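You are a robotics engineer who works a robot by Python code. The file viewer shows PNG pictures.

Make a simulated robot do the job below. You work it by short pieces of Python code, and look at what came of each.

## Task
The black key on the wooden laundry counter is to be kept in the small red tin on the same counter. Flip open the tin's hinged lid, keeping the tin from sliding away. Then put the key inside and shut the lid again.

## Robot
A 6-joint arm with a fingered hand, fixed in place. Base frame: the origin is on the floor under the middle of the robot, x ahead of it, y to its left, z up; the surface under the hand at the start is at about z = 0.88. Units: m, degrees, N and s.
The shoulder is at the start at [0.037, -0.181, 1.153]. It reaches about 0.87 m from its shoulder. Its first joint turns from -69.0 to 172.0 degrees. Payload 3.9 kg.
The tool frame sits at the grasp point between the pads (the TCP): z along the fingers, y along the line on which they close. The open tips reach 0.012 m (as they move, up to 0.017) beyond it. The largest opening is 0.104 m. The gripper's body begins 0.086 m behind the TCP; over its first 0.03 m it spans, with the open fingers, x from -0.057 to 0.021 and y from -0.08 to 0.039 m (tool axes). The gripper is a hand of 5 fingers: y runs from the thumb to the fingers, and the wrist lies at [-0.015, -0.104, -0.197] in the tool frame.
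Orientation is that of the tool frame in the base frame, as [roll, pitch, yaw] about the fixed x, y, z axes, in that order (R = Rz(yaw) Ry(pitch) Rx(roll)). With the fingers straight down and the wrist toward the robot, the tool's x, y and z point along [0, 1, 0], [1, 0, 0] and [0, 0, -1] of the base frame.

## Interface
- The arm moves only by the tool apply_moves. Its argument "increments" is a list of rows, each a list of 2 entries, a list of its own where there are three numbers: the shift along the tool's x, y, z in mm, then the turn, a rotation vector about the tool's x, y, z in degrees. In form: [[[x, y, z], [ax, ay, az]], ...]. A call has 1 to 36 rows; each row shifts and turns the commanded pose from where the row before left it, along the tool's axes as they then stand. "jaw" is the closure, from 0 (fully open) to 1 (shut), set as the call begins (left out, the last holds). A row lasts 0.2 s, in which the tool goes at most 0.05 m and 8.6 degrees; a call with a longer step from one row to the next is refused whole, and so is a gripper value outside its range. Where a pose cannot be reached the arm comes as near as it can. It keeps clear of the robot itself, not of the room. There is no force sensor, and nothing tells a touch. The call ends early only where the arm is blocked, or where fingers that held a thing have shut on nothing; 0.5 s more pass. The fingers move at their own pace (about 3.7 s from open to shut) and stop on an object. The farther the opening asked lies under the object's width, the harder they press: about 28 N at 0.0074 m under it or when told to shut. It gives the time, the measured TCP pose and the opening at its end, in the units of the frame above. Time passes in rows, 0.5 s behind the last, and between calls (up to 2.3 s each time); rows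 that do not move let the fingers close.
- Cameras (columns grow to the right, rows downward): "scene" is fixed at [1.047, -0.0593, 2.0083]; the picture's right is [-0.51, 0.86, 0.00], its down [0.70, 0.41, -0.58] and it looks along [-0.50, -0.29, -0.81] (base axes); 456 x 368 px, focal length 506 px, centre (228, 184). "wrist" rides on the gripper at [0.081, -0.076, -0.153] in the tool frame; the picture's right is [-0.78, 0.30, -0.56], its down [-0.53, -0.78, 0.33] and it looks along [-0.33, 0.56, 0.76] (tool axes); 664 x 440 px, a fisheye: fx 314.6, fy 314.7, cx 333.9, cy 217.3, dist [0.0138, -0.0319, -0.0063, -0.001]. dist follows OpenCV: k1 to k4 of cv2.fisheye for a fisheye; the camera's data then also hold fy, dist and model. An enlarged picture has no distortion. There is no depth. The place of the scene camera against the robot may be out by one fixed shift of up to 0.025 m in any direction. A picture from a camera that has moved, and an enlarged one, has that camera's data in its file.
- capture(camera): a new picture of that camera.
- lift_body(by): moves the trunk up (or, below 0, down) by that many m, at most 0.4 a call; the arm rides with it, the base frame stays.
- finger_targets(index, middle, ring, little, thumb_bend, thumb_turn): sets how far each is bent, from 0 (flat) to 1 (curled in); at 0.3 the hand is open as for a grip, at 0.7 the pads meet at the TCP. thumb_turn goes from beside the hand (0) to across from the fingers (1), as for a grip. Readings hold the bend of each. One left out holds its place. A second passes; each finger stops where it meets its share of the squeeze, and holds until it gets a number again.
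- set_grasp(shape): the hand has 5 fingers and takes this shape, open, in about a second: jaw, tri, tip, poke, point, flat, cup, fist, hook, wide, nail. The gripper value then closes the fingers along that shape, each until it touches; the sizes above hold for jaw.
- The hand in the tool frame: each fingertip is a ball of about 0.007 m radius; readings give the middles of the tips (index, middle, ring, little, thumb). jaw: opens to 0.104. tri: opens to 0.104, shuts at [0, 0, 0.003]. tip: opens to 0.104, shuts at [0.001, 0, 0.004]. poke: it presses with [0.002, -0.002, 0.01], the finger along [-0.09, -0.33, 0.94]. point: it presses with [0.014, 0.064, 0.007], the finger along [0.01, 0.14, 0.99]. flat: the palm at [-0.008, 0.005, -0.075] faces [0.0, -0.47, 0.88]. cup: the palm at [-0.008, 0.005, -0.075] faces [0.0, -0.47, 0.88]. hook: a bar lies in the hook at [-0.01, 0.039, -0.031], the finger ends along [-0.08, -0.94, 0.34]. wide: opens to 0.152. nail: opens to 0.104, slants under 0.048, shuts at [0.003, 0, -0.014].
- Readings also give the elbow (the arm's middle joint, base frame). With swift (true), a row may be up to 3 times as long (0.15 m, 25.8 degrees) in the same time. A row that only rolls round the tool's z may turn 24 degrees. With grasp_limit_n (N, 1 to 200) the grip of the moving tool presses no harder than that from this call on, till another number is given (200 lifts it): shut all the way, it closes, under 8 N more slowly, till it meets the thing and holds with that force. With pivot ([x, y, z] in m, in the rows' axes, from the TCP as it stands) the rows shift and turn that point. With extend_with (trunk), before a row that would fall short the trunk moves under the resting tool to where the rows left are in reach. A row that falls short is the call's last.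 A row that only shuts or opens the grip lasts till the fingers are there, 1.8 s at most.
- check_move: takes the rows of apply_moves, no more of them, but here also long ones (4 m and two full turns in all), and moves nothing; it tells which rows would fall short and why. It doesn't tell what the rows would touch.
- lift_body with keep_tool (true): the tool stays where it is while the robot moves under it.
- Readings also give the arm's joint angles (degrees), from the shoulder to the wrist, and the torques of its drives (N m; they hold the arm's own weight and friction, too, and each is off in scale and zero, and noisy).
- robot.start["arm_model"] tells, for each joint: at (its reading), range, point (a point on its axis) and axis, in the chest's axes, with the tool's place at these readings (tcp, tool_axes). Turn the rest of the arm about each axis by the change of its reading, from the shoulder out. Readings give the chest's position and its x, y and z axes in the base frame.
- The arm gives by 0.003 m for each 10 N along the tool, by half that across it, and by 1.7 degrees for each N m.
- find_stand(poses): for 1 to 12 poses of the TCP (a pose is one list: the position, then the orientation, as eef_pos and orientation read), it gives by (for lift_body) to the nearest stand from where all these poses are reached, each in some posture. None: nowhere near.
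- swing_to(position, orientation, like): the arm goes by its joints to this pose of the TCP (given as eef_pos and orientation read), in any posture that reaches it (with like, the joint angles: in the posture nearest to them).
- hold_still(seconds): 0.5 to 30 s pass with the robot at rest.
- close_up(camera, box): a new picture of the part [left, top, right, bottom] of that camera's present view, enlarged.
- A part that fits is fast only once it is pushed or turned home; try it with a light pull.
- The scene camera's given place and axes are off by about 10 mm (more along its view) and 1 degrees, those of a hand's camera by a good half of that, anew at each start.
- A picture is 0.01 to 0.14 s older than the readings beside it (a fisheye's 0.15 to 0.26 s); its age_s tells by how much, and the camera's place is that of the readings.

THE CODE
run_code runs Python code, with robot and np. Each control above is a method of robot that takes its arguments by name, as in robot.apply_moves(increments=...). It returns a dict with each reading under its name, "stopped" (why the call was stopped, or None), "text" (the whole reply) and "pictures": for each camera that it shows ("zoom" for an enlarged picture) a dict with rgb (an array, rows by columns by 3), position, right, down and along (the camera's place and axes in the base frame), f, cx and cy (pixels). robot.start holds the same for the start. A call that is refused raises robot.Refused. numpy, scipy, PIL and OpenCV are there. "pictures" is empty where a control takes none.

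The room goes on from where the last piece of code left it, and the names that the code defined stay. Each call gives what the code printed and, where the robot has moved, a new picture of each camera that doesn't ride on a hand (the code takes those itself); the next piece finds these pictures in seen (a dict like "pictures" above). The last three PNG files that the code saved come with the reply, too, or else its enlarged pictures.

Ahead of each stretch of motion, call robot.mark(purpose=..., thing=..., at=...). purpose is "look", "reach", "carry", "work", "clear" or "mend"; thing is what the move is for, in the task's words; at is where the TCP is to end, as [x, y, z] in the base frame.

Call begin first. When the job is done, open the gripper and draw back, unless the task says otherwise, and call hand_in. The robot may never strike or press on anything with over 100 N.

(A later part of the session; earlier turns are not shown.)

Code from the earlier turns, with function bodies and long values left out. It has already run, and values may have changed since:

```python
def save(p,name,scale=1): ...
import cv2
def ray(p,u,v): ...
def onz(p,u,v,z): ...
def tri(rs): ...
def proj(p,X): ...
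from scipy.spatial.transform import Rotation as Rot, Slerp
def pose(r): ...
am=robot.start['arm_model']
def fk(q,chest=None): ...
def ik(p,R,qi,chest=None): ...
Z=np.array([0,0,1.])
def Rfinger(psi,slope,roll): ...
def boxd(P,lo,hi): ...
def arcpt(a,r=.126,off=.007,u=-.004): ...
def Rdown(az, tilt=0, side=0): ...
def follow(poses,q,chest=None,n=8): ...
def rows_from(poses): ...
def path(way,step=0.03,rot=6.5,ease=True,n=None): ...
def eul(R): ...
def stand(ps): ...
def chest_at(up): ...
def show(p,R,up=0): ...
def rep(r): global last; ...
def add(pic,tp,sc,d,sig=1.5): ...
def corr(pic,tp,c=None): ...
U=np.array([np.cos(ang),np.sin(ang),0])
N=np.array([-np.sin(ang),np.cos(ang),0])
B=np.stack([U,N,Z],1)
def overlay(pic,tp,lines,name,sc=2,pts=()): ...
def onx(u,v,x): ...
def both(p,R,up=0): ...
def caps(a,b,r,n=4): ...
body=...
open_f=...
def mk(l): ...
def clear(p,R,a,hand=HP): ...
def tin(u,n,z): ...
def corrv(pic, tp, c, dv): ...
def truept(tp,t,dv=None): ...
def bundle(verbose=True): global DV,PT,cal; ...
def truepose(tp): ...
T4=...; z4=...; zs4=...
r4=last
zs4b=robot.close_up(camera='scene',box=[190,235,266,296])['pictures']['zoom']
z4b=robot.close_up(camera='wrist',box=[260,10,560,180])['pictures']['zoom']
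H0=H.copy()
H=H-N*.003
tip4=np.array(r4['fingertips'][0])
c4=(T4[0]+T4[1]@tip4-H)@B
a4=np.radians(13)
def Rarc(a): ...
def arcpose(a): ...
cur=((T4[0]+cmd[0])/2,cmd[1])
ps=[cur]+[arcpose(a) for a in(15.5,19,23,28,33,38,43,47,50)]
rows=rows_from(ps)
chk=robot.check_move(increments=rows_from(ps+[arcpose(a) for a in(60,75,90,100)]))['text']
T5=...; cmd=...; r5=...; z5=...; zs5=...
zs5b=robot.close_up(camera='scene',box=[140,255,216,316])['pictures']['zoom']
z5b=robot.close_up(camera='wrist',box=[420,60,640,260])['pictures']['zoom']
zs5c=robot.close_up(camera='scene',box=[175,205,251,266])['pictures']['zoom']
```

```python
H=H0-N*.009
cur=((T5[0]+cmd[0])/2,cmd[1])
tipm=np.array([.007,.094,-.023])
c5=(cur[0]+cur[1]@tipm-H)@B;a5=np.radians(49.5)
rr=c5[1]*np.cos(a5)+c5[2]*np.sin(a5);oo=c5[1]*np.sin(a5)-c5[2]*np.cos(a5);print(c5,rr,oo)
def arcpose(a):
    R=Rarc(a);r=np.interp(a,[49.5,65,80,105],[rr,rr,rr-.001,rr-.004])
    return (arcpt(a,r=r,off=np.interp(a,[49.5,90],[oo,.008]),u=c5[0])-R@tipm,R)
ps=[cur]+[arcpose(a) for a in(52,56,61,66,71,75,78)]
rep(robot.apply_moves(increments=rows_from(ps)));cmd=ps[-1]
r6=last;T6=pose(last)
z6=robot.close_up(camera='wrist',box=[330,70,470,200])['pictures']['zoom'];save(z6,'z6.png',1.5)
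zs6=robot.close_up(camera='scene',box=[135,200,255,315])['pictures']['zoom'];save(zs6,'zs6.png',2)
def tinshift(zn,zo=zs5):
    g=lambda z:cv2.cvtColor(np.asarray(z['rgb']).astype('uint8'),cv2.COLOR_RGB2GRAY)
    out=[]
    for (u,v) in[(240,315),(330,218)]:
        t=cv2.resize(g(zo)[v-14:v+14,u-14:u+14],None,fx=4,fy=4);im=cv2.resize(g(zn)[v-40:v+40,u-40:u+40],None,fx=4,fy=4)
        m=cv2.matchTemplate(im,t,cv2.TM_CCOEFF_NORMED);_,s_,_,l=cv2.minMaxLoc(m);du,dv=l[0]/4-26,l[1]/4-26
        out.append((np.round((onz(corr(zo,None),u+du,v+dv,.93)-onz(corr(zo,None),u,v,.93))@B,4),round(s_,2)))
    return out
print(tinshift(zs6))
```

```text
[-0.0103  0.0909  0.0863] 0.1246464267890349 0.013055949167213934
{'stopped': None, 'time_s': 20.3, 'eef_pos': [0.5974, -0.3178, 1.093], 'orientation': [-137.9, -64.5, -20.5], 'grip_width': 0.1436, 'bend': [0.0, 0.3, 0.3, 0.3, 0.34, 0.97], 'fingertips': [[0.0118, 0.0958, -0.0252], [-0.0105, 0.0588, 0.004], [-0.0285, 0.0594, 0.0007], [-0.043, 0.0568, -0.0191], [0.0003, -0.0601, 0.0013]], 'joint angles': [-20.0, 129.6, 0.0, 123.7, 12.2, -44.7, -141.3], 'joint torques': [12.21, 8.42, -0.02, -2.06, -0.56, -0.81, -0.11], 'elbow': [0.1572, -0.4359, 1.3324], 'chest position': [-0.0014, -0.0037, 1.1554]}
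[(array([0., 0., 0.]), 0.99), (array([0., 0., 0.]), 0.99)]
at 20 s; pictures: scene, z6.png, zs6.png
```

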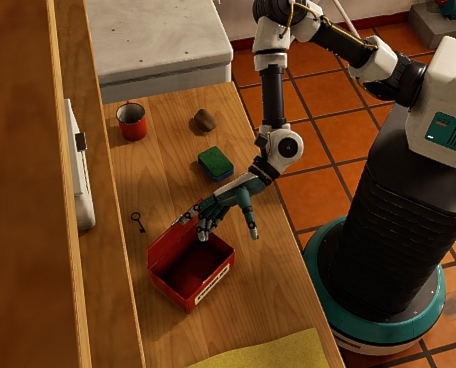

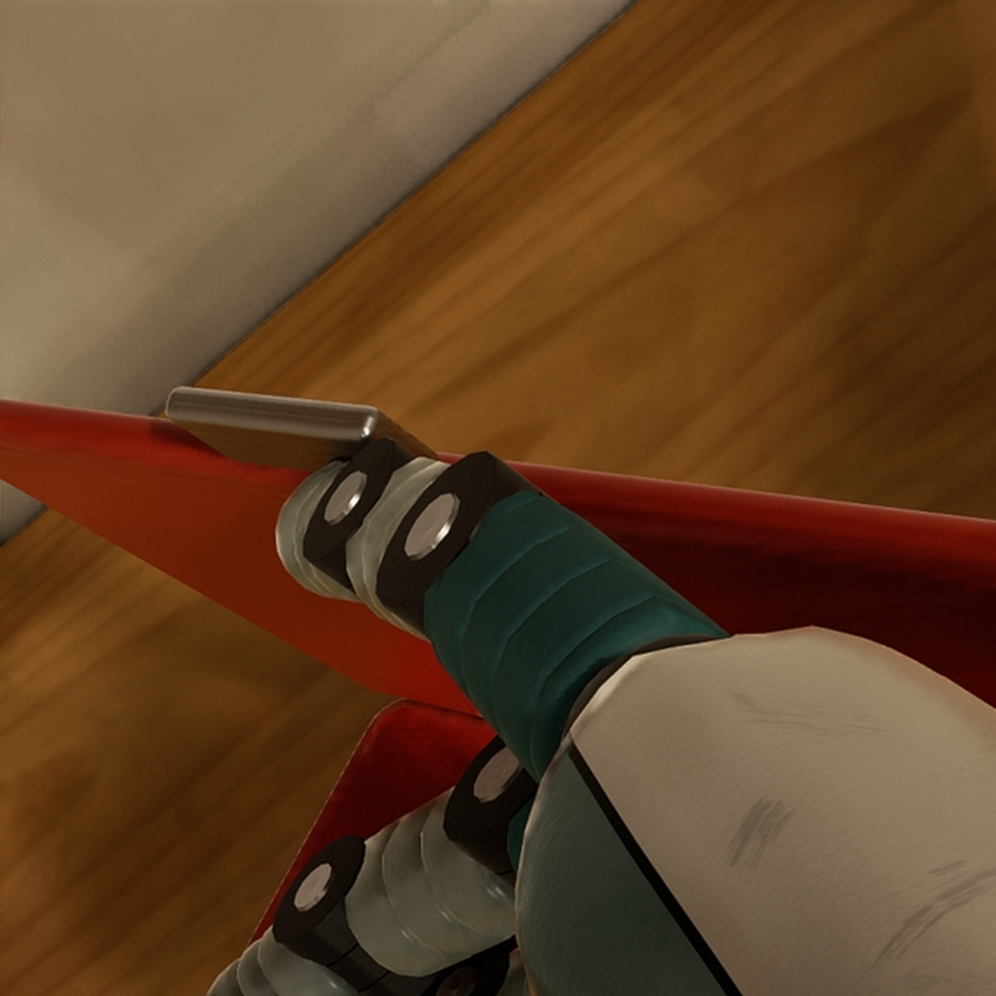

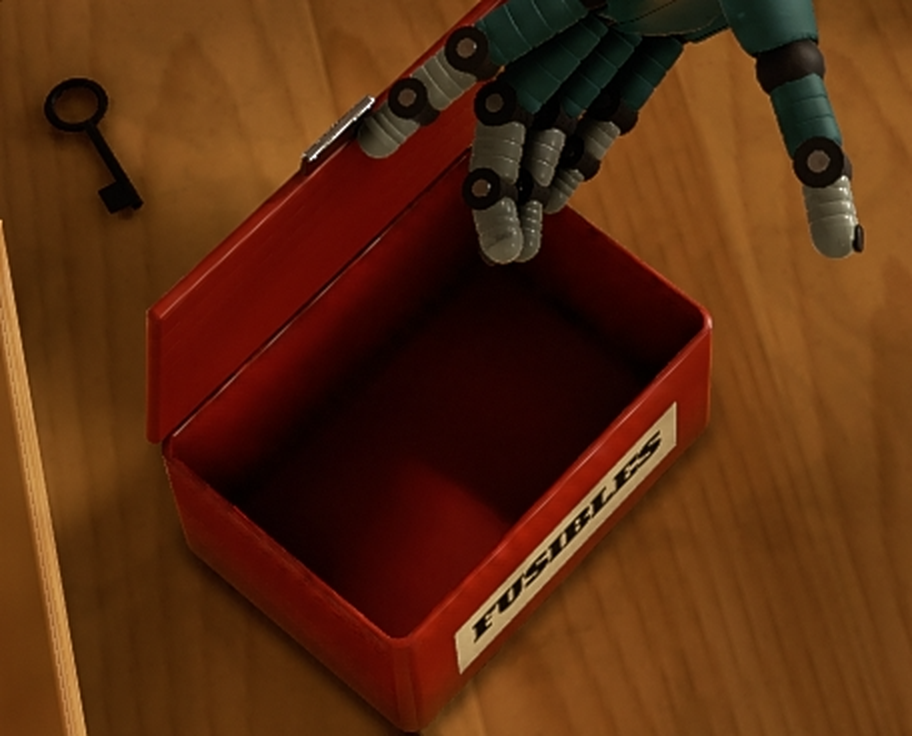

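```python
cur=((T6[0]+cmd[0])/2,cmd[1])
ps=[cur]+[arcpose(a) for a in(80.5,84,88,92,95.5,98,99.5)]
chk=robot.check_move(increments=rows_from(ps))['text'];print(chk)
rep(robot.apply_moves(increments=rows_from(ps)));cmd=ps[-1]
r7=last;T7=pose(last)
w7=robot.capture(camera='wrist')['pictures']['wrist'];save(w7,'w7.png',1.5)
zs7=robot.close_up(camera='scene',box=[135,200,255,315])['pictures']['zoom']
print(tinshift(zs7))
zs7b=robot.close_up(camera='scene',box=[105,185,255,315])['pictures']['zoom'];save(zs7b,'zs7b.png',2.5)
```

```text
every row is in reach
fingertips at the last pose, as now bent (base frame): [[0.601, -0.467, 1.087], [0.608, -0.418, 1.069], [0.599, -0.416, 1.055], [0.576, -0.418, 1.047], [0.578, -0.313, 1.118]]
{'stopped': None, 'time_s': 22.1, 'eef_pos': [0.5945, -0.3677, 1.0984], 'orientation': [-131.3, -64.7, -29.0], 'grip_width': 0.1433, 'bend': [0.0, 0.3, 0.3, 0.3, 0.34, 0.97], 'fingertips': [[0.0123, 0.0959, -0.0243], [-0.0105, 0.0588, 0.004], [-0.0285, 0.0594, 0.0007], [-0.043, 0.0568, -0.0191], [0.0003, -0.0601, 0.0013]], 'joint angles': [-16.1, 118.3, 0.0, 121.6, 14.4, -43.9, -151.6], 'joint torques': [11.12, 9.54, -0.02, -1.71, -0.72, -0.55, -0.11], 'elbow': [0.1222, -0.4728, 1.2886], 'chest position': [-0.0014, -0.004, 1.1553]}
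[(array([0., 0., 0.]), 0.99), (array([0., 0., 0.]), 0.99)]
at 22 s; pictures: scene, w7.png, zs7b.png
```

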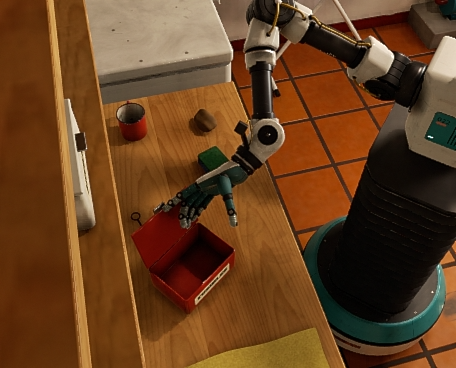

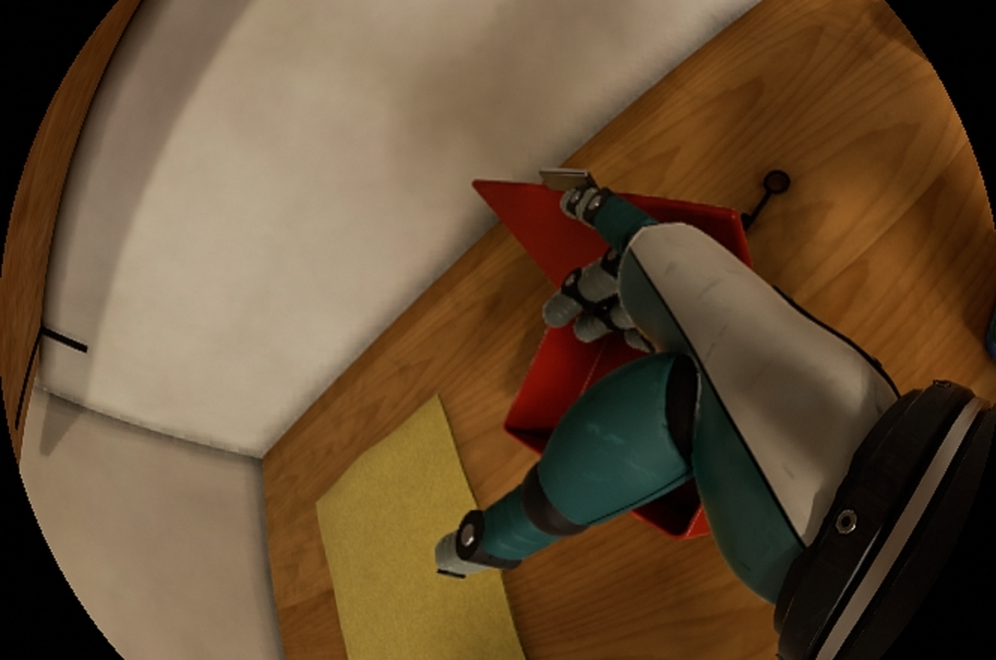

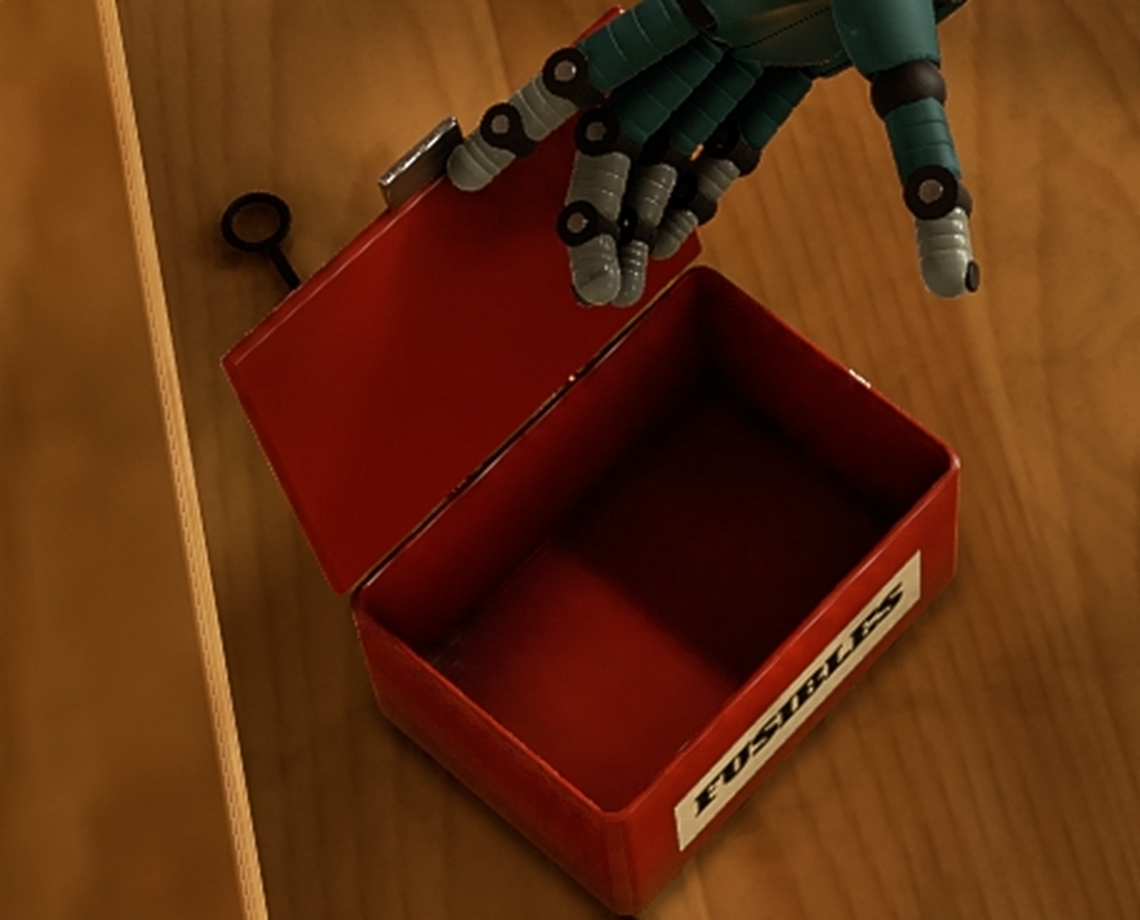

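```python
z7=robot.close_up(camera='wrist',box=[305,85,425,175])['pictures']['zoom'];save(z7,'z7.png',2)
z7k=robot.close_up(camera='wrist',box=[470,95,550,175])['pictures']['zoom'];save(z7k,'z7k.png',2)
for k,uv in {'rimBL':(698,263),'rimFL':(964,459),'rimFR':(614,824),'rimBR':(349,598)}.items(): print(k,(onz(corr(zs7b,None),uv[0]/2.5,uv[1]/2.5,.9605)-H0)@B)
def onu(pic,u,v,uu):
    o,d=ray(pic,u,v);return o+d*((H+U*uu-o)@U)/(d@U)
for k,(u,v,uu) in {'FR':(228,362,.085),'tabF':(383,184,.015),'tabN':(457,120,-.015),'BR':(340,595,.085)}.items():
    x=(onu(corr(zs7b,None),u/2.5,v/2.5,uu)-H)@B;print(k,x,np.degrees(np.arctan2(x[2],x[1])))
```

```text
rimBL [-0.0814 -0.0073 -0.0009]
rimFL [-0.0843  0.1098 -0.0009]
rimFR [ 0.0823  0.112  -0.0009]
rimBR [ 0.0835 -0.0049 -0.0009]
FR [ 0.085  -0.0239  0.119 ] 101.36071086015541
tabF [ 0.015  -0.0295  0.1287] 102.90293752028215
tabN [-0.015  -0.0278  0.1315] 101.95105150186174
BR [0.085  0.0017 0.0003] 8.434369594489338
at 22 s; pictures: z7.png, z7k.png
```

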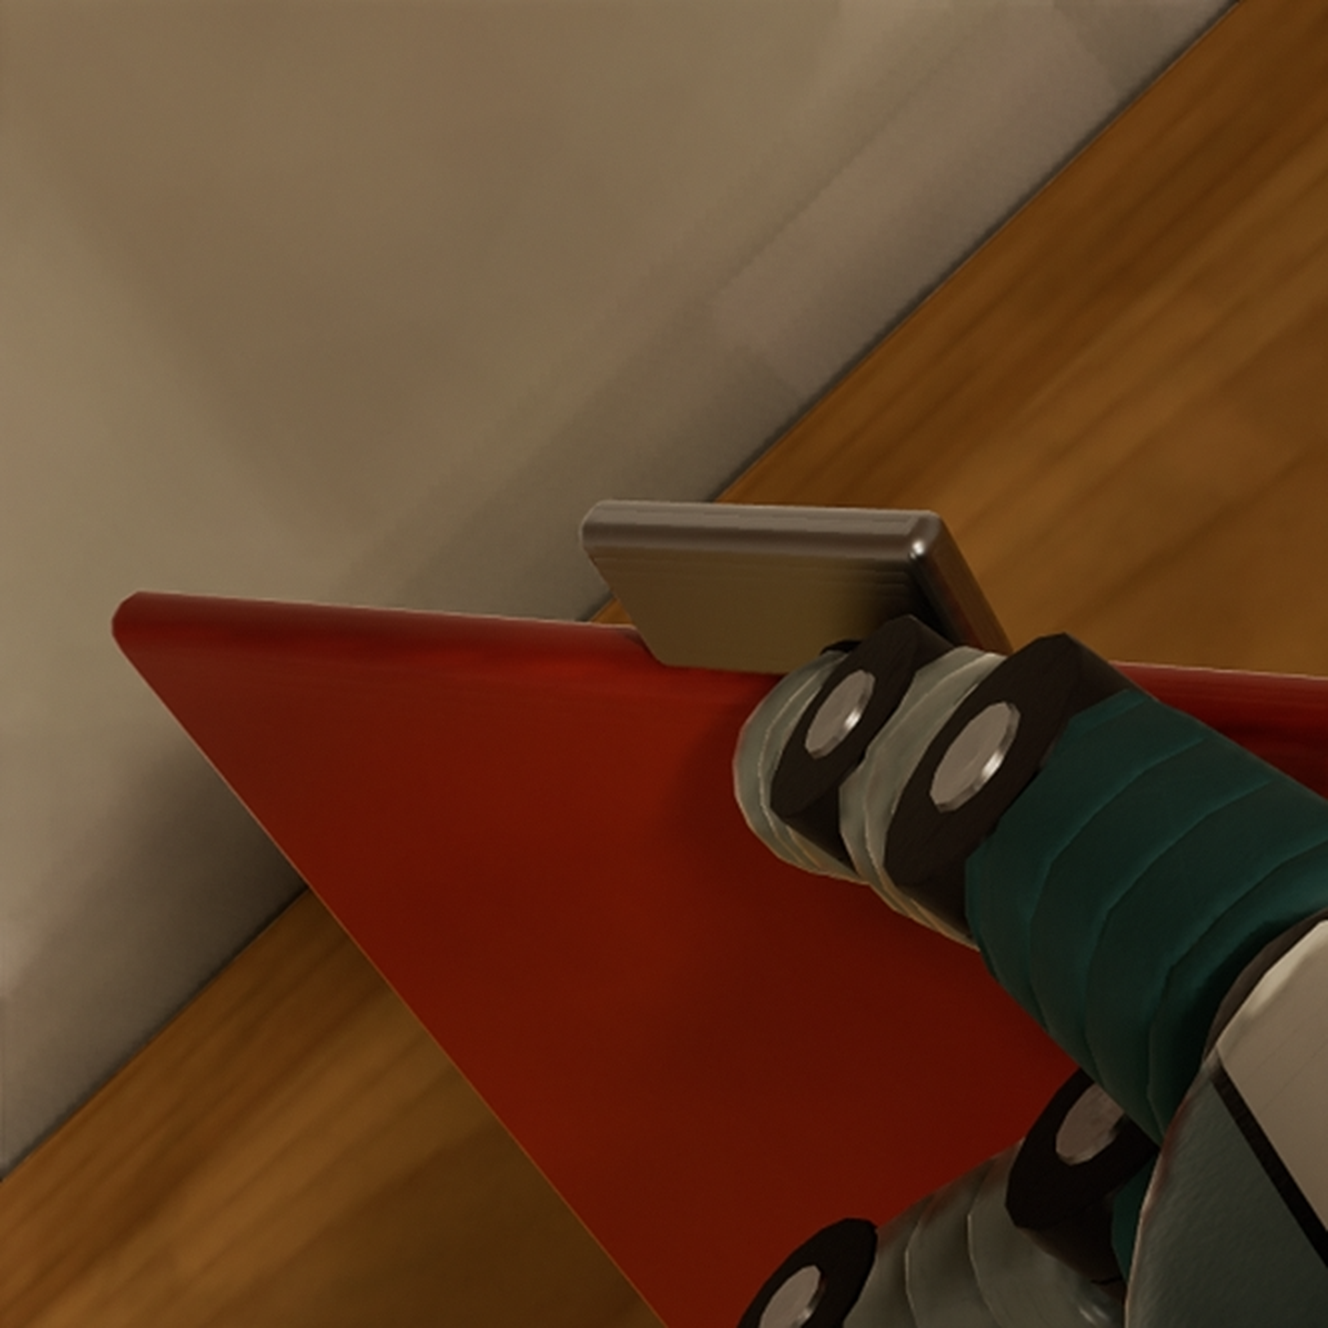

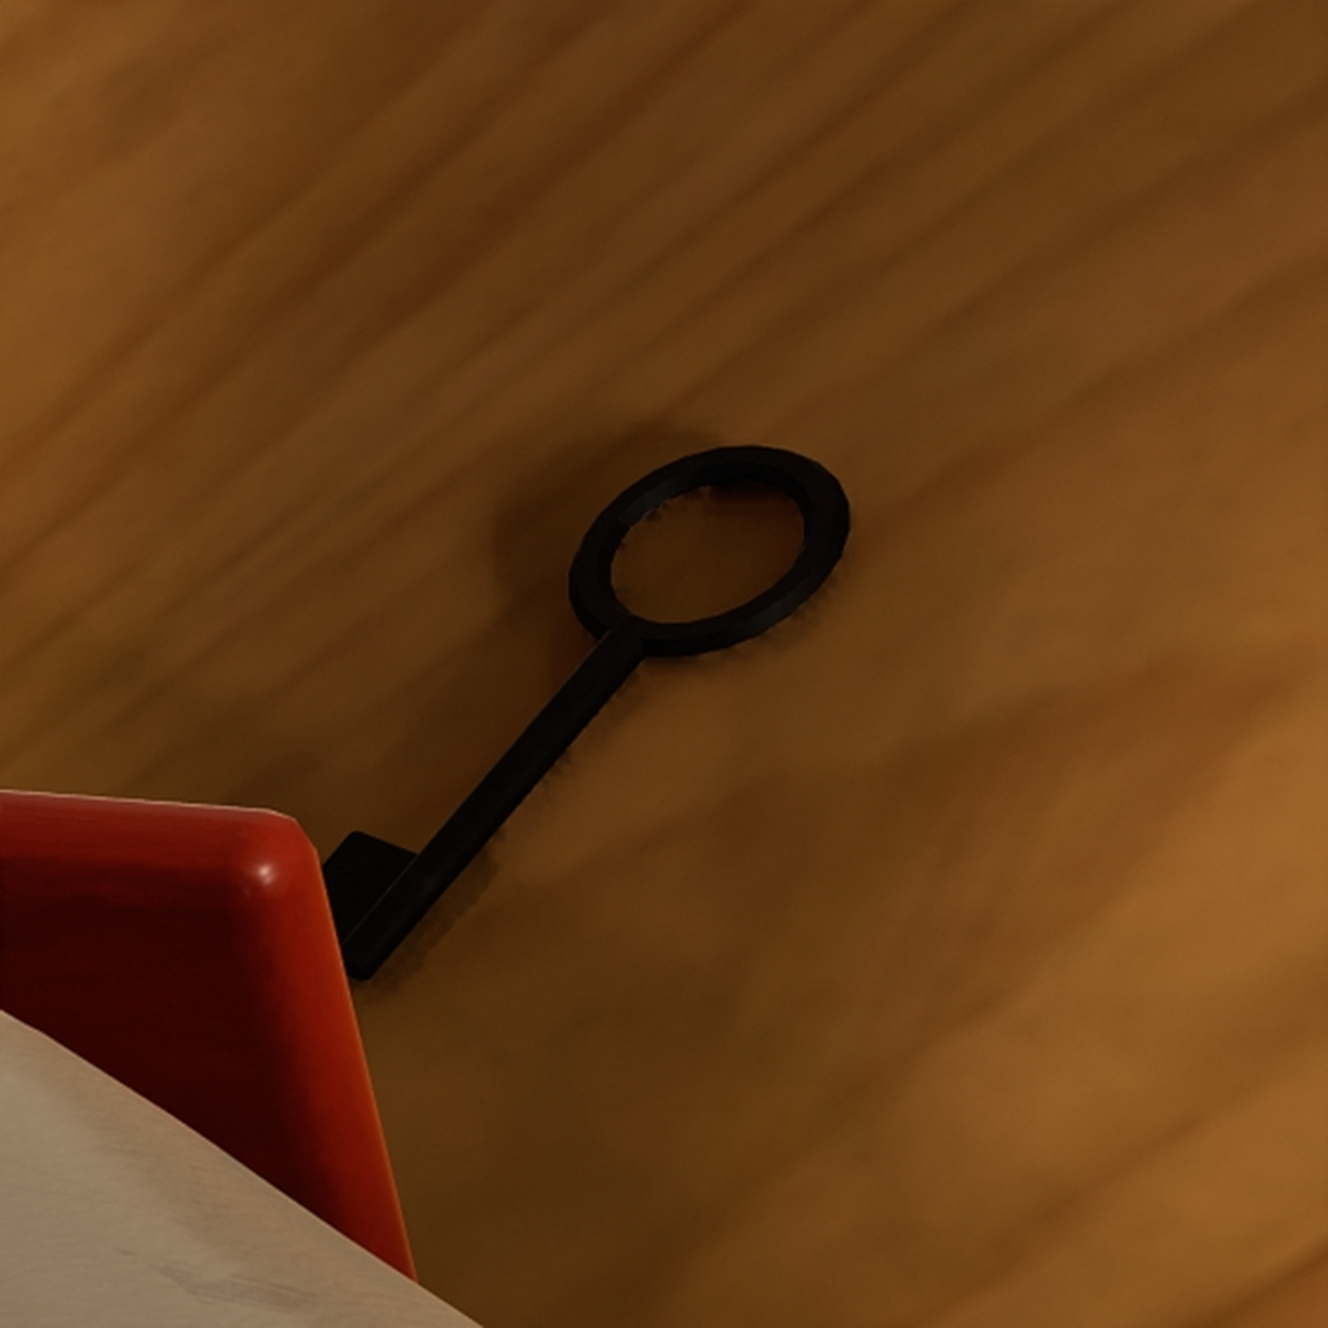

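```python
q7=np.array(r7['joint angles'])
ang=np.radians(-11.13+0.8)
U=np.array([np.cos(ang),np.sin(ang),0]);N=np.array([-np.sin(ang),np.cos(ang),0]);B=np.stack([U,N,Z],1)
H=H0-N*.008
IDX=[0,1,3,4,5,6]
AX=np.array([np.array(am['axis'][i])/np.linalg.norm(am['axis'][i]) for i in IDX]);PTS=np.array([am['point'][i] for i in IDX]);AT=np.array(am['at'])[IDX]
LO=np.array([am['range'][i][0] for i in IDX]);HI=np.array([am['range'][i][1] for i in IDX])
cp=np.array(robot.start['chest position'])+np.array([.0007,-.004,-.003]);cR=np.array(robot.start['chest axes']).T
cR=Rot.from_matrix(cR).as_matrix();TA=Rot.from_matrix(np.array(am['tool_axes']).T).as_matrix();TC=np.array(am['tcp'])
KS=[np.array([[0,-a[2],a[1]],[a[2],0,-a[0]],[-a[1],a[0],0]]) for a in AX];K2=[k@k for k in KS];I3=np.eye(3)
def fk6(x,up=0):
    R=cR.copy();t=cp+Z*up;ax=np.zeros((6,3));pt=np.zeros((6,3));d=np.radians(x-AT)
    for i in range(6):
        ax[i]=R@AX[i];pt[i]=R@PTS[i]+t
        Ri=I3+np.sin(d[i])*KS[i]+(1-np.cos(d[i]))*K2[i]
        t=R@(PTS[i]-Ri@PTS[i])+t;R=R@Ri
    p=R@TC+t
    return p,R@TA,np.r_[np.cross(ax,p-pt).T,ax.T*.2],pt
def ik6(p,R,x,up=0,it=40):
    x=np.array(x,float)
    for _ in range(it):
        pp,RR,J,pt=fk6(x,up);e=np.r_[p-pp,cv2.Rodrigues(R@RR.T)[0].ravel()*.2]
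        if np.linalg.norm(e)<2e-5: break
        dx=np.linalg.solve(J.T@J+1e-5*np.eye(6),J.T@e);dx*=min(1,.3/np.abs(dx).max());x+=np.degrees(dx)
    return x,np.linalg.norm(e),np.linalg.det(J)*1e4
x7=q7[IDX];print(fk6(x7)[0]-T7[0],np.linalg.det(fk6(x7)[2])*1e4)
rng=np.random.default_rng(0)
def allsol(p,R,up=0,n=40):
    S=[]
    for _ in range(n):
        x,e,d=ik6(p,R,rng.uniform(LO,HI),up);x=(x+180)%360-180
        if e<1e-4 and x[2]>0 and not any(np.abs(x-s).max()<2 for s,_ in S): S.append((x,d))
    return sorted(S,key=lambda s:(s[0][1]>80,s[0][4]>0))
def pr(S): return ' '.join(f"{np.round(x).astype(int).tolist()}d{d:.1f}" for x,d in S if x[1]>80 and -70<x[0])
for nm,P in[('key',(.572,-.597,.891)),('overtin',tuple(tin(0,.07,.02))),('intin',tuple(tin(0,.07,-.06)))]:
    for az in(-27,-11,5,20):
        for tilt,side in((0,0),(0,10),(10,0)):
            print(nm,az,tilt,side,pr(allsol(np.array(P),Rdown(az,tilt,side))))
```

```text
[-0.0009  0.0007  0.0009] 0.8090919205499201
key -27 0 0 [-49, 133, 75, 109, -12, 44]d0.3 [-53, 125, 57, -21, 20, 167]d-0.9
key -27 0 10 [-54, 135, 58, 176, -21, -13]d0.6 [-54, 122, 58, 4, 21, 147]d-0.7
key -27 10 0 [-46, 119, 79, 30, -10, 109]d0.4 [-48, 121, 65, -38, 7, 178]d-0.4
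key -11 0 0 [-55, 137, 54, -179, -26, -35]d0.8 [-55, 124, 56, 6, 24, 127]d-0.8
key -11 0 10 [-63, 136, 39, -160, -41, -43]d1.1 [-61, 124, 50, 23, 35, 120]d-0.9
key -11 10 0 [-50, 132, 62, -165, -14, -53]d0.5 [-46, 124, 79, 98, 2, 35]d-0.1
key 5 0 0 [-64, 137, 37, -160, -44, -61]d1.1 [-62, 125, 48, 23, 38, 103]d-1.0
key 5 0 10 
key 5 10 0 [-59, 132, 45, -149, -37, -76]d1.1 [-55, 120, 62, 40, 28, 81]d-0.7
key 20 0 0 
key 20 0 10 
key 20 10 0 [-70, 124, 43, 45, 52, 77]d-1.0
overtin -27 0 0 [-37, 154, 97, 87, -20, 89]d0.9 [-39, 150, 74, -49, 26, -143]d-1.6
overtin -27 0 10 [-35, 148, 98, 81, -14, 94]d0.6 [-38, 143, 77, -39, 20, -152]d-1.2
overtin -27 10 0 [-35, 147, 102, 47, -27, 120]d1.2 [-37, 153, 81, -80, 19, -110]d-1.1
overtin -11 0 0 [-36, 153, 95, 102, -11, 60]d0.4 [-39, 144, 75, -31, 21, -178]d-1.3
overtin -11 0 10 [-39, 156, 82, 173, -16, -3]d0.6 [-39, 139, 77, -11, 19, 165]d-1.0
overtin -11 10 0 [-34, 140, 99, 35, -14, 112]d0.7 [-36, 143, 81, -55, 9, -155]d-0.7
overtin 5 0 0 [-40, 157, 78, 179, -20, -26]d0.9 [-40, 141, 76, -7, 22, 143]d-1.1
overtin 5 0 10 [-42, 138, 74, 10, 28, 131]d-1.2
overtin 5 10 0 [-37, 153, 83, -163, -10, -48]d0.6 [-35, 150, 96, 134, 3, 12]d-0.4
overtin 20 0 0 [-43, 155, 67, -165, -34, -54]d1.6 [-42, 140, 73, 10, 30, 115]d-1.3
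overtin 20 0 10 [-48, 153, 56, -158, -48, -54]d2.1 [-47, 140, 66, 19, 41, 113]d-1.7
overtin 20 10 0 [-40, 150, 72, -151, -27, -71]d1.4 [-38, 135, 86, 34, 18, 87]d-0.6
intin -27 0 0 [-47, 151, 94, 60, -18, 113]d1.0 [-49, 151, 73, -54, 18, -135]d-1.2
intin -27 0 10 [-46, 144, 93, 44, -11, 127]d0.7 [-48, 144, 76, -39, 10, -151]d-0.8
intin -27 10 0 [-46, 146, 98, 29, -27, 138]d1.3 [-47, 157, 79, -102, 16, -82]d-0.7
intin -11 0 0 [-46, 146, 92, 52, -8, 102]d0.6 [-48, 144, 76, -27, 11, 179]d-0.8
intin -11 0 10 [-49, 156, 76, -168, -12, -21]d0.6 [-48, 140, 86, 32, 4, 122]d0.0 [-47, 151, 91, 118, 2, 47]d-0.3
intin -11 10 0 [-46, 139, 91, 2, -13, 145]d0.5 [-46, 147, 78, -79, 2, -126]d-0.2
intin 5 0 0 [-50, 157, 74, -166, -15, -41]d0.8 [-49, 141, 82, 21, 9, 117]d-0.3
intin 5 0 10 [-53, 153, 65, -153, -28, -49]d1.5 [-51, 140, 79, 35, 19, 107]d-0.7
intin 5 10 0 [-48, 151, 75, -131, -11, -81]d0.8 [-46, 151, 93, 141, 12, 6]d-0.7
intin 20 0 0 [-53, 155, 65, -154, -30, -65]d1.6 [-51, 141, 77, 31, 21, 95]d-0.8
intin 20 0 10 [-58, 153, 53, -149, -44, -63]d2.0 [-56, 141, 68, 33, 35, 99]d-1.4
intin 20 10 0 [-51, 149, 68, -135, -27, -88]d1.4 [-48, 141, 90, 82, 17, 43]d-0.6
at 22 s; pictures: none, as the robot has not moved
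```

```python
def inlim(x,m=0): return np.all(x>=LO+m) and np.all(x<=HI-m)
for x in ([80,5,70,0,-50,0],[60,5,70,0,-50,0],[45,5,70,0,-50,0],[45,10,70,0,-80,0],[45,10,70,0,-95,0],[45,10,70,0,-105,0],[45,10,70,15,-88,7],[45,10,70,30,-88,-10],[45,10,70,0,-100,80],[39,0,120,0,-60,80],[45,10,70,0,60,0]):
    p,R,J,pt=fk6(np.array(x,float))
    S=[np.round(s).astype(int).tolist() for s,d in allsol(p,R) if inlim(s,-3)]
    print(x,stand([(p,R)]),S)
```

```text
[80, 5, 70, 0, -50, 0] by: 0.0 [[80, 5, 70, 0, -50, 0], [80, 20, 66, -161, 47, 172]]
[60, 5, 70, 0, -50, 0] by: -0.2 [[60, 5, 70, 0, -50, 0], [60, 20, 66, -161, 47, 172]]
[45, 5, 70, 0, -50, 0] by: -0.1 [[45, 5, 70, 0, -50, 0], [45, 20, 66, -161, 47, 172]]
[45, 10, 70, 0, -80, 0] by: -0.1 [[45, 10, 70, 0, -80, 0], [45, 25, 67, -165, 78, 174]]
[45, 10, 70, 0, -95, 0] by: -0.1 [[45, 10, 70, 0, -95, 0], [45, 25, 67, -167, 93, 174]]
[45, 10, 70, 0, -105, 0] by: -0.2 [[45, 10, 70, 0, -105, 0]]
[45, 10, 70, 15, -88, 7] by: -0.1 [[45, 10, 70, 15, -88, 7]]
[45, 10, 70, 30, -88, -10] by: -0.1 [[45, 10, 70, 30, -88, -10], [46, 21, 54, -139, 80, 157]]
[45, 10, 70, 0, -100, 80] by: 0.0 [[45, 10, 70, 0, -100, 80], [45, 25, 67, -167, 98, -106]]
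[39, 0, 120, 0, -60, 80] by: 0.0 [[39, 0, 120, 0, -60, 80], [39, 32, 116, -160, 54, -83], [-29, 148, 115, -22, -60, -115]]
[45, 10, 70, 0, 60, 0] by: -0.1 [[45, 10, 70, 0, 60, 0]]
at 22 s; pictures: scene
```

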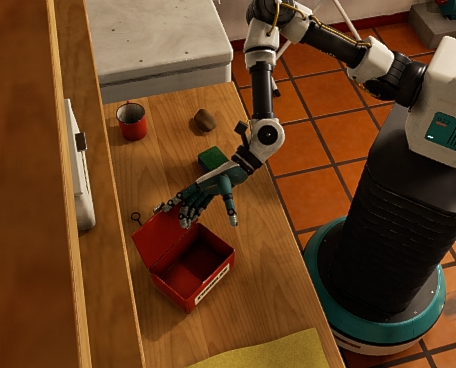

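```python
LID=102
pinch=[]
for x,y,z,tx in[(.010,.0276,-.0814,.006),(-.010,.030,-.080,-.011)]:
    pinch+=caps((x,y,z),(x,.04,-.035),.009)+caps((x,.04,-.035),(tx,.012,.005),.008)
for x,y,z in[(-.028,.025,-.080),(-.048,.014,-.082)]:
    pinch+=caps((x,y,z),(x,y-.005,z+.045),.01)+caps((x,y-.005,z+.045),(x,-.025,-.03),.01)
pinch+=caps((0,-.0305,-.0963),(0,-.025,-.05),.014)+caps((0,-.025,-.05),(0,-.013,.004),.009)
HG=mk(body+pinch);HA=mk(body+pinch+open_f)
OBJ=[(np.array([.34,-.79,.93]),.07),(np.array([.2,-.636,.895]),.045),(np.array([.322,-.5245,.895]),.06)]
def envclear(x,hand=HG,a=None,up=0):
    a=LID if a is None else a
    p,R,J,pt=fk6(x,up);c=clear(p,R,a,hand)
    ax5=J[3:,3]/.2;ax4=J[3:,2]/.2;ax6=J[3:,4]/.2
    arm=np.array([pt[2],pt[2]+ax4*.02,pt[2]-ax4*.02,(pt[1]+pt[2])/2]+[pt[3]+ax5*s for s in(-.05,0,.05,.1,.15,.2)]+[pt[4],pt[4]+ax6*.02]);ar=.055
    c2=clear(np.zeros(3),I3,a,(arm,np.full(len(arm),ar)))
    P=np.r_[arm,p+hand[0]@R.T];Rr=np.r_[np.full(len(arm),ar),hand[1]]
    s=(P[:,0]-P[:,1])/2**.5
    counter=(np.hypot(np.maximum(.645/2**.5-s,0),np.maximum(P[:,2]-.882,0))-Rr)[:len(arm)].min()
    shelf=(np.hypot(np.maximum(1.17/2**.5-s,0),np.maximum(1.36-P[:,2],0))-Rr).min()
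    ob=min((np.linalg.norm(P-o,axis=1)-Rr-r).min() for o,r in OBJ)
    return np.array([min(c[:3].min(),c2[:3].min()),counter,shelf,ob])
import time;t_=time.time()
cands=[]
rng=np.random.default_rng(1)
while time.time()-t_<25:
    P=np.array([rng.uniform(.52,.66),rng.uniform(-.62,-.42),rng.uniform(1.02,1.2)]);az,ti,si=rng.uniform(-45,0),rng.uniform(0,30),rng.uniform(-10,20);R=Rdown(az,ti,si)
    x,e,d=ik6(P,R,[55,35,75,20,-90,10])
    if e>1e-4 or not inlim(x,6) or x[1]>55 or envclear(x).min()<.035: continue
    S=[s for s,_ in allsol(P,R,n=14) if inlim(s,-3)]
    if all(s[1]<80 for s in S): cands.append((P,(az,ti,si),x))
print(len(cands))
for P,o,x in sorted(cands,key=lambda c:c[0][1])[:25]: print(np.round(P,3),np.round(o),np.round(x),stand([(P,Rdown(*o))]))
```

```text
22
[ 0.63  -0.617  1.093] [-17.   5.  -3.] [ 94.  35.  29.  11. -77. -17.] by: None
[ 0.58  -0.613  1.089] [-13.  10.  13.] [ 76.  49.  55.  46. -88.  -8.] by: 0.0
[ 0.567 -0.604  1.119] [-15.   7.  17.] [ 82.  49.  54.  44. -94.  -5.] by: 0.1
[ 0.588 -0.598  1.046] [-16.  22.  -6.] [ 45.  53.  86.  34. -70.   9.] by: 0.0
[ 0.636 -0.568  1.145] [-23.  12.  -6.] [ 83.  31.  57.   4. -86.  -4.] by: 0.0
[ 0.588 -0.567  1.086] [-12.   0.  16.] [ 82.  42.  50.  37. -97.  -6.] by: None
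[ 0.647 -0.567  1.116] [-34.   3.  16.] [ 90.  33.  41.  14. -85.  11.] by: None
[ 0.632 -0.561  1.022] [-42.   4.  11.] [ 66.  35.  64.  14. -85.  25.] by: 0.0
[ 0.649 -0.542  1.093] [-43.   1. -10.] [ 91.  21.  32. -19. -84.  16.] by: None
[ 0.538 -0.532  1.105] [-40.   6.   6.] [  60.   43.   93.   21. -107.   29.] by: 0.0
[ 0.646 -0.53   1.124] [-42.   3.   6.] [ 87.  26.  49.  -3. -91.  18.] by: 0.0
[ 0.575 -0.524  1.151] [-9.  4. 17.] [  82.   43.   64.   43. -105.    1.] by: 0.1
[ 0.651 -0.521  1.154] [-7.  7. -9.] [ 89.  27.  52.   9. -91. -17.] by: 0.1
[ 0.606 -0.49   1.188] [-1.  1. -4.] [  93.   28.   56.   15. -107.  -18.] by: 0.1
[ 0.652 -0.47   1.191] [-42.  30.  -7.] [ 75.  14.  74. -29. -84.  17.] by: 0.0
[ 0.636 -0.439  1.132] [-26.  11.   2.] [  74.   21.   79.    2. -100.   12.] by: 0.0
[ 0.647 -0.435  1.184] [-24.   2.  -6.] [  92.   16.   53.   -9. -101.    2.] by: 0.1
[ 0.62  -0.434  1.148] [-45.   4.  -5.] [  83.   14.   64.  -21. -106.   18.] by: 0.1
[ 0.655 -0.429  1.197] [-8.  0. -9.] [  98.   16.   46.   -3. -100.  -13.] by: 0.1
[ 0.645 -0.429  1.132] [-27.   4.  -4.] [  81.   16.   65.   -7. -102.    7.] by: 0.0
[ 0.622 -0.422  1.196] [-39.   1.  -5.] [  92.   12.   55.  -20. -107.   13.] by: 0.1
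[ 0.627 -0.42   1.163] [-40.  26.  -8.] [ 70.  10.  84. -31. -93.  14.] by: 0.0
at 22 s; pictures: scene
```

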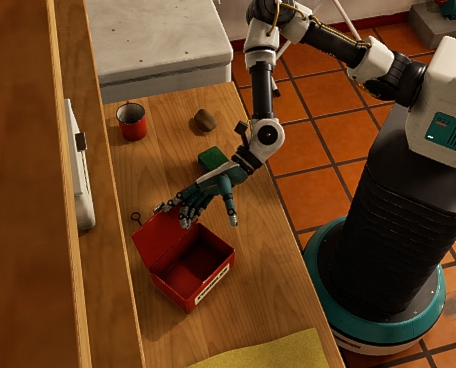

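```python
def swing_eval(xa,xb,hand=HA,n=31):
    ts=np.linspace(0,1,n);X=[xa+(xb-xa)*t for t in ts];P=np.array([fk6(x)[0] for x in X])
    d=P[-1]-P[0];s=np.clip((P-P[0])@d/(d@d),0,1);dev=np.linalg.norm(P-P[0]-np.outer(s,d),axis=1).max()
    return dict(len=round(float(np.linalg.norm(np.diff(P,axis=0),axis=1).sum()),2),dev=round(float(dev),3),sink=round(float(min(P[0,2],P[-1,2])-P[:,2].min()),3),cl=np.round(np.min([envclear(x,hand) for x in X],0),3))
tg=[]
for P in[(.62,-.57,1.14),(.63,-.56,1.12),(.62,-.55,1.13),(.61,-.55,1.15),(.63,-.58,1.10),(.6,-.53,1.15)]:
    for o in[(-25,8,-5),(-35,8,0),(-20,5,0),(-35,15,-5)]:
        R=Rdown(*o);x,e,d=ik6(np.array(P),R,[55,35,75,20,-90,10])
        if e>1e-4 or not inlim(x,5): continue
        S=[s for s,_ in allsol(np.array(P),R,n=30)]
        up=[np.round(s).astype(int).tolist() for s in S if s[1]>80 and inlim(s,-4)]
        if up: continue
        st=stand([(np.array(P),R)])
        print(P,o,np.round(x),st,[np.round(s).astype(int).tolist() for s in S if inlim(s,-4) and np.abs(s-x).max()>3])
        if st=='by: 0.0': tg.append((np.array(P),o,x))
for dp in[(0,.02,.07),(-.02,.02,.10),(.0,.03,.11)]:
    pr_=T7[0]+B@np.array(dp);xr,e,d=ik6(pr_,T7[1],x7)
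    print('retreat',dp,np.round(xr),e)
    for P,o,x in tg: print('  ',P,o,swing_eval(xr,x))
```

```text
retreat (0, 0.02, 0.07) [  -8.  128.  122.   28.  -41. -154.] 2.598433756153675e-07
retreat (-0.02, 0.02, 0.1) [  -1.  127.  126.   36.  -43. -161.] 3.857007516555528e-06
retreat (0.0, 0.03, 0.11) [  -4.  134.  122.   36.  -37. -155.] 1.2973144716823329e-05
at 22 s; pictures: none, as the robot has not moved
```

```python
def upsol(p,R,up=0):
    S=[]
    for q5 in(-140,-45,45,135):
        for q6 in(-30,30):
            x,e,d=ik6(p,R,[-30,135,70,q5,q6,(150-q5+180)%360-180],up,it=25);x=(x+180)%360-180
            if e<1e-4 and x[2]>0 and x[1]>80 and not any(np.abs(x-s).max()<2 for s in S): S.append(x)
    return S
t_=time.time();cands=[]
while time.time()-t_<30:
    P=np.array([rng.uniform(.52,.66),rng.uniform(-.62,-.38),rng.uniform(1.02,1.2)]);az,ti,si=rng.uniform(-55,0),rng.uniform(0,35),rng.uniform(-10,20);R=Rdown(az,ti,si)
    x,e,d=ik6(P,R,[55,35,75,20,-90,10])
    if e>1e-4 or not inlim(x,8) or x[1]>55 or x[2]<50 or envclear(x).min()<.035: continue
    if not any(inlim(s,-4) for s in upsol(P,R)): cands.append((P,(az,ti,si),x))
print(len(cands))
xr,e,d=ik6(T7[0]+B@np.array((-.01,.02,.10)),T7[1],x7)
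res=[(swing_eval(xr,x,n=17),P,o,x) for P,o,x in cands[:150]]
res=[r for r in res if r[0]['cl'].min()>.025 and r[0]['dev']<.19 and r[0]['sink']<.045]
for ev,P,o,x in sorted(res,key=lambda r:r[0]['len']+np.linalg.norm(r[1]-[.575,-.59,.9]))[:20]: print(np.round(P,3),np.round(o),np.round(x),ev,stand([(P,Rdown(*o))]),[np.round(s).astype(int).tolist() for s in upsol(P,Rdown(*o))])
```

```text
164
at 22 s; pictures: none, as the robot has not moved
```

```python
res=[(swing_eval(xr,x,n=17),P,o,x) for P,o,x in cands]
for ev,P,o,x in sorted(res,key=lambda r:-r[0]['cl'][0])[:12]: print(np.round(P,3),np.round(o),np.round(x),ev)
print('elbow-up, wrist flipped')
for dp in[(-.01,.02,.10),(-.02,-.03,.12)]:
  xr2,e,d=ik6(T7[0]+B@np.array(dp),T7[1],x7);print(dp,np.round(xr2),d)
  for P in[(.57,-.59,1.05),(.57,-.58,1.12)]:
    R=Rdown(-20,4,0)
    for s,d in allsol(np.array(P),R):
        if inlim(s): print(P,np.round(s),round(d,1),swing_eval(xr2,s))
```

```text
[ 0.55  -0.387  1.197] [-48.  28.  -8.] [  70.    3.   96.  -47. -102.   10.] {'len': 0.7, 'dev': 0.27, 'sink': 0.019, 'cl': array([0.08 , 0.037, 0.059, 0.05 ])}
[ 0.644 -0.614  1.095] [-36.  29.  16.] [ 58.  46.  73.  29. -60.  20.] {'len': 0.71, 'dev': 0.245, 'sink': 0.0, 'cl': array([0.076, 0.084, 0.016, 0.052])}
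[ 0.653 -0.573  1.113] [-7. 29. -9.] [ 63.  41.  75.  29. -68.  -8.] {'len': 0.72, 'dev': 0.255, 'sink': 0.0, 'cl': array([0.074, 0.091, 0.018, 0.062])}
[ 0.554 -0.382  1.188] [-49.  25.  -1.] [  69.    5.   98.  -40. -106.   13.] {'len': 0.7, 'dev': 0.275, 'sink': 0.019, 'cl': array([0.071, 0.039, 0.063, 0.052])}
[ 0.534 -0.393  1.169] [-49.  29.  -3.] [  63.    6.  106.  -41. -103.   12.] {'len': 0.62, 'dev': 0.239, 'sink': 0.007, 'cl': array([0.069, 0.026, 0.08 , 0.049])}
[ 0.647 -0.441  1.2  ] [-19.   9.  -1.] [  88.   19.   64.    0. -100.    1.] {'len': 0.96, 'dev': 0.372, 'sink': 0.043, 'cl': array([0.069, 0.112, 0.008, 0.085])}
[ 0.616 -0.509  1.182] [-53.  14. -10.] [ 86.  17.  56. -33. -95.  20.] {'len': 1.0, 'dev': 0.35, 'sink': 0.033, 'cl': array([ 0.069,  0.101, -0.001,  0.071])}
[ 0.592 -0.491  1.171] [-54.   6.  -6.] [  85.   18.   61.  -27. -105.   20.] {'len': 0.98, 'dev': 0.344, 'sink': 0.031, 'cl': array([0.067, 0.101, 0.004, 0.075])}
[ 0.574 -0.4    1.19 ] [-51.  24.  -1.] [  72.    7.   91.  -38. -104.   18.] {'len': 0.75, 'dev': 0.288, 'sink': 0.023, 'cl': array([0.066, 0.049, 0.05 , 0.052])}
[ 0.578 -0.443  1.193] [-43.  30.  -8.] [ 69.  13.  93. -33. -97.  11.] {'len': 0.69, 'dev': 0.247, 'sink': 0.013, 'cl': array([0.066, 0.05 , 0.05 , 0.055])}
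[ 0.559 -0.384  1.179] [-46.  23.  -9.] [  70.    3.   93.  -44. -105.   10.] {'len': 0.74, 'dev': 0.293, 'sink': 0.02, 'cl': array([0.066, 0.04 , 0.055, 0.049])}
[ 0.65  -0.53   1.188] [-51.  23.  -4.] [ 83.  19.  57. -29. -83.  23.] {'len': 0.96, 'dev': 0.339, 'sink': 0.028, 'cl': array([ 0.064,  0.099, -0.003,  0.068])}
elbow-up, wrist flipped
(-0.01, 0.02, 0.1) [  -3.  129.  124.   35.  -41. -159.] 0.9031922991369856
(0.57, -0.59, 1.05) [ 63.  45.  72.  30. -92.   2.] -1.8 {'len': 0.8, 'dev': 0.283, 'sink': 0.0, 'cl': array([0.091, 0.101, 0.022, 0.068])}
(0.57, -0.59, 1.05) [  65.   56.   57. -140.   84.  169.] 2.1 {'len': 0.72, 'dev': 0.243, 'sink': 0.0, 'cl': array([0.092, 0.135, 0.045, 0.092])}
(0.57, -0.59, 1.05) [-26. 132.  77. 123. -28.  19.] 0.7 {'len': 0.33, 'dev': 0.051, 'sink': 0.001, 'cl': array([-0.004,  0.286,  0.095,  0.174])}
(0.57, -0.59, 1.05) [-29. 124.  57. -36.  36. 167.] -1.4 {'len': 0.39, 'dev': 0.102, 'sink': 0.0, 'cl': array([0.023, 0.286, 0.086, 0.179])}
(0.57, -0.58, 1.12) [  77.   41.   67.   22. -100.   -2.] -2.0 {'len': 0.86, 'dev': 0.281, 'sink': 0.003, 'cl': array([0.092, 0.128, 0.009, 0.095])}
(0.57, -0.58, 1.12) [  78.   53.   55. -149.   93.  167.] 2.3 {'len': 0.73, 'dev': 0.272, 'sink': 0.0, 'cl': array([0.092, 0.157, 0.033, 0.123])}
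(0.57, -0.58, 1.12) [-22. 137.  72. 133. -36.  12.] 1.0 {'len': 0.33, 'dev': 0.041, 'sink': 0.008, 'cl': array([0.02 , 0.286, 0.059, 0.216])}
(0.57, -0.58, 1.12) [-24. 128.  54. -36.  44. 168.] -1.7 {'len': 0.36, 'dev': 0.107, 'sink': 0.0, 'cl': array([0.057, 0.286, 0.064, 0.225])}
(-0.02, -0.03, 0.12) [   7.  116.  123.   45.  -45. -180.] 0.7669183503163269
(0.57, -0.59, 1.05) [ 63.  45.  72.  30. -92.   2.] -1.8 {'len': 0.65, 'dev': 0.239, 'sink': 0.0, 'cl': array([0.084, 0.101, 0.024, 0.068])}
(0.57, -0.59, 1.05) [  65.   56.   57. -140.   84.  169.] 2.1 {'len': 0.72, 'dev': 0.25, 'sink': 0.0, 'cl': array([0.084, 0.134, 0.037, 0.092])}
(0.57, -0.59, 1.05) [-26. 132.  77. 123. -28.  19.] 0.7 {'len': 0.32, 'dev': 0.044, 'sink': 0.001, 'cl': array([0.012, 0.291, 0.095, 0.172])}
(0.57, -0.59, 1.05) [-29. 124.  57. -36.  36. 167.] -1.4 {'len': 0.39, 'dev': 0.117, 'sink': 0.0, 'cl': array([0.041, 0.287, 0.052, 0.179])}
(0.57, -0.58, 1.12) [  77.   41.   67.   22. -100.   -2.] -2.0 {'len': 0.7, 'dev': 0.24, 'sink': 0.002, 'cl': array([0.084, 0.126, 0.016, 0.094])}
(0.57, -0.58, 1.12) [  78.   53.   55. -149.   93.  167.] 2.3 {'len': 0.72, 'dev': 0.28, 'sink': 0.0, 'cl': array([0.084, 0.155, 0.026, 0.121])}
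(0.57, -0.58, 1.12) [-22. 137.  72. 133. -36.  12.] 1.0 {'len': 0.31, 'dev': 0.047, 'sink': 0.01, 'cl': array([0.034, 0.303, 0.059, 0.211])}
(0.57, -0.58, 1.12) [-24. 128.  54. -36.  44. 168.] -1.7 {'len': 0.36, 'dev': 0.124, 'sink': 0.0, 'cl': array([0.072, 0.303, 0.034, 0.225])}
at 22 s; pictures: none, as the robot has not moved
```

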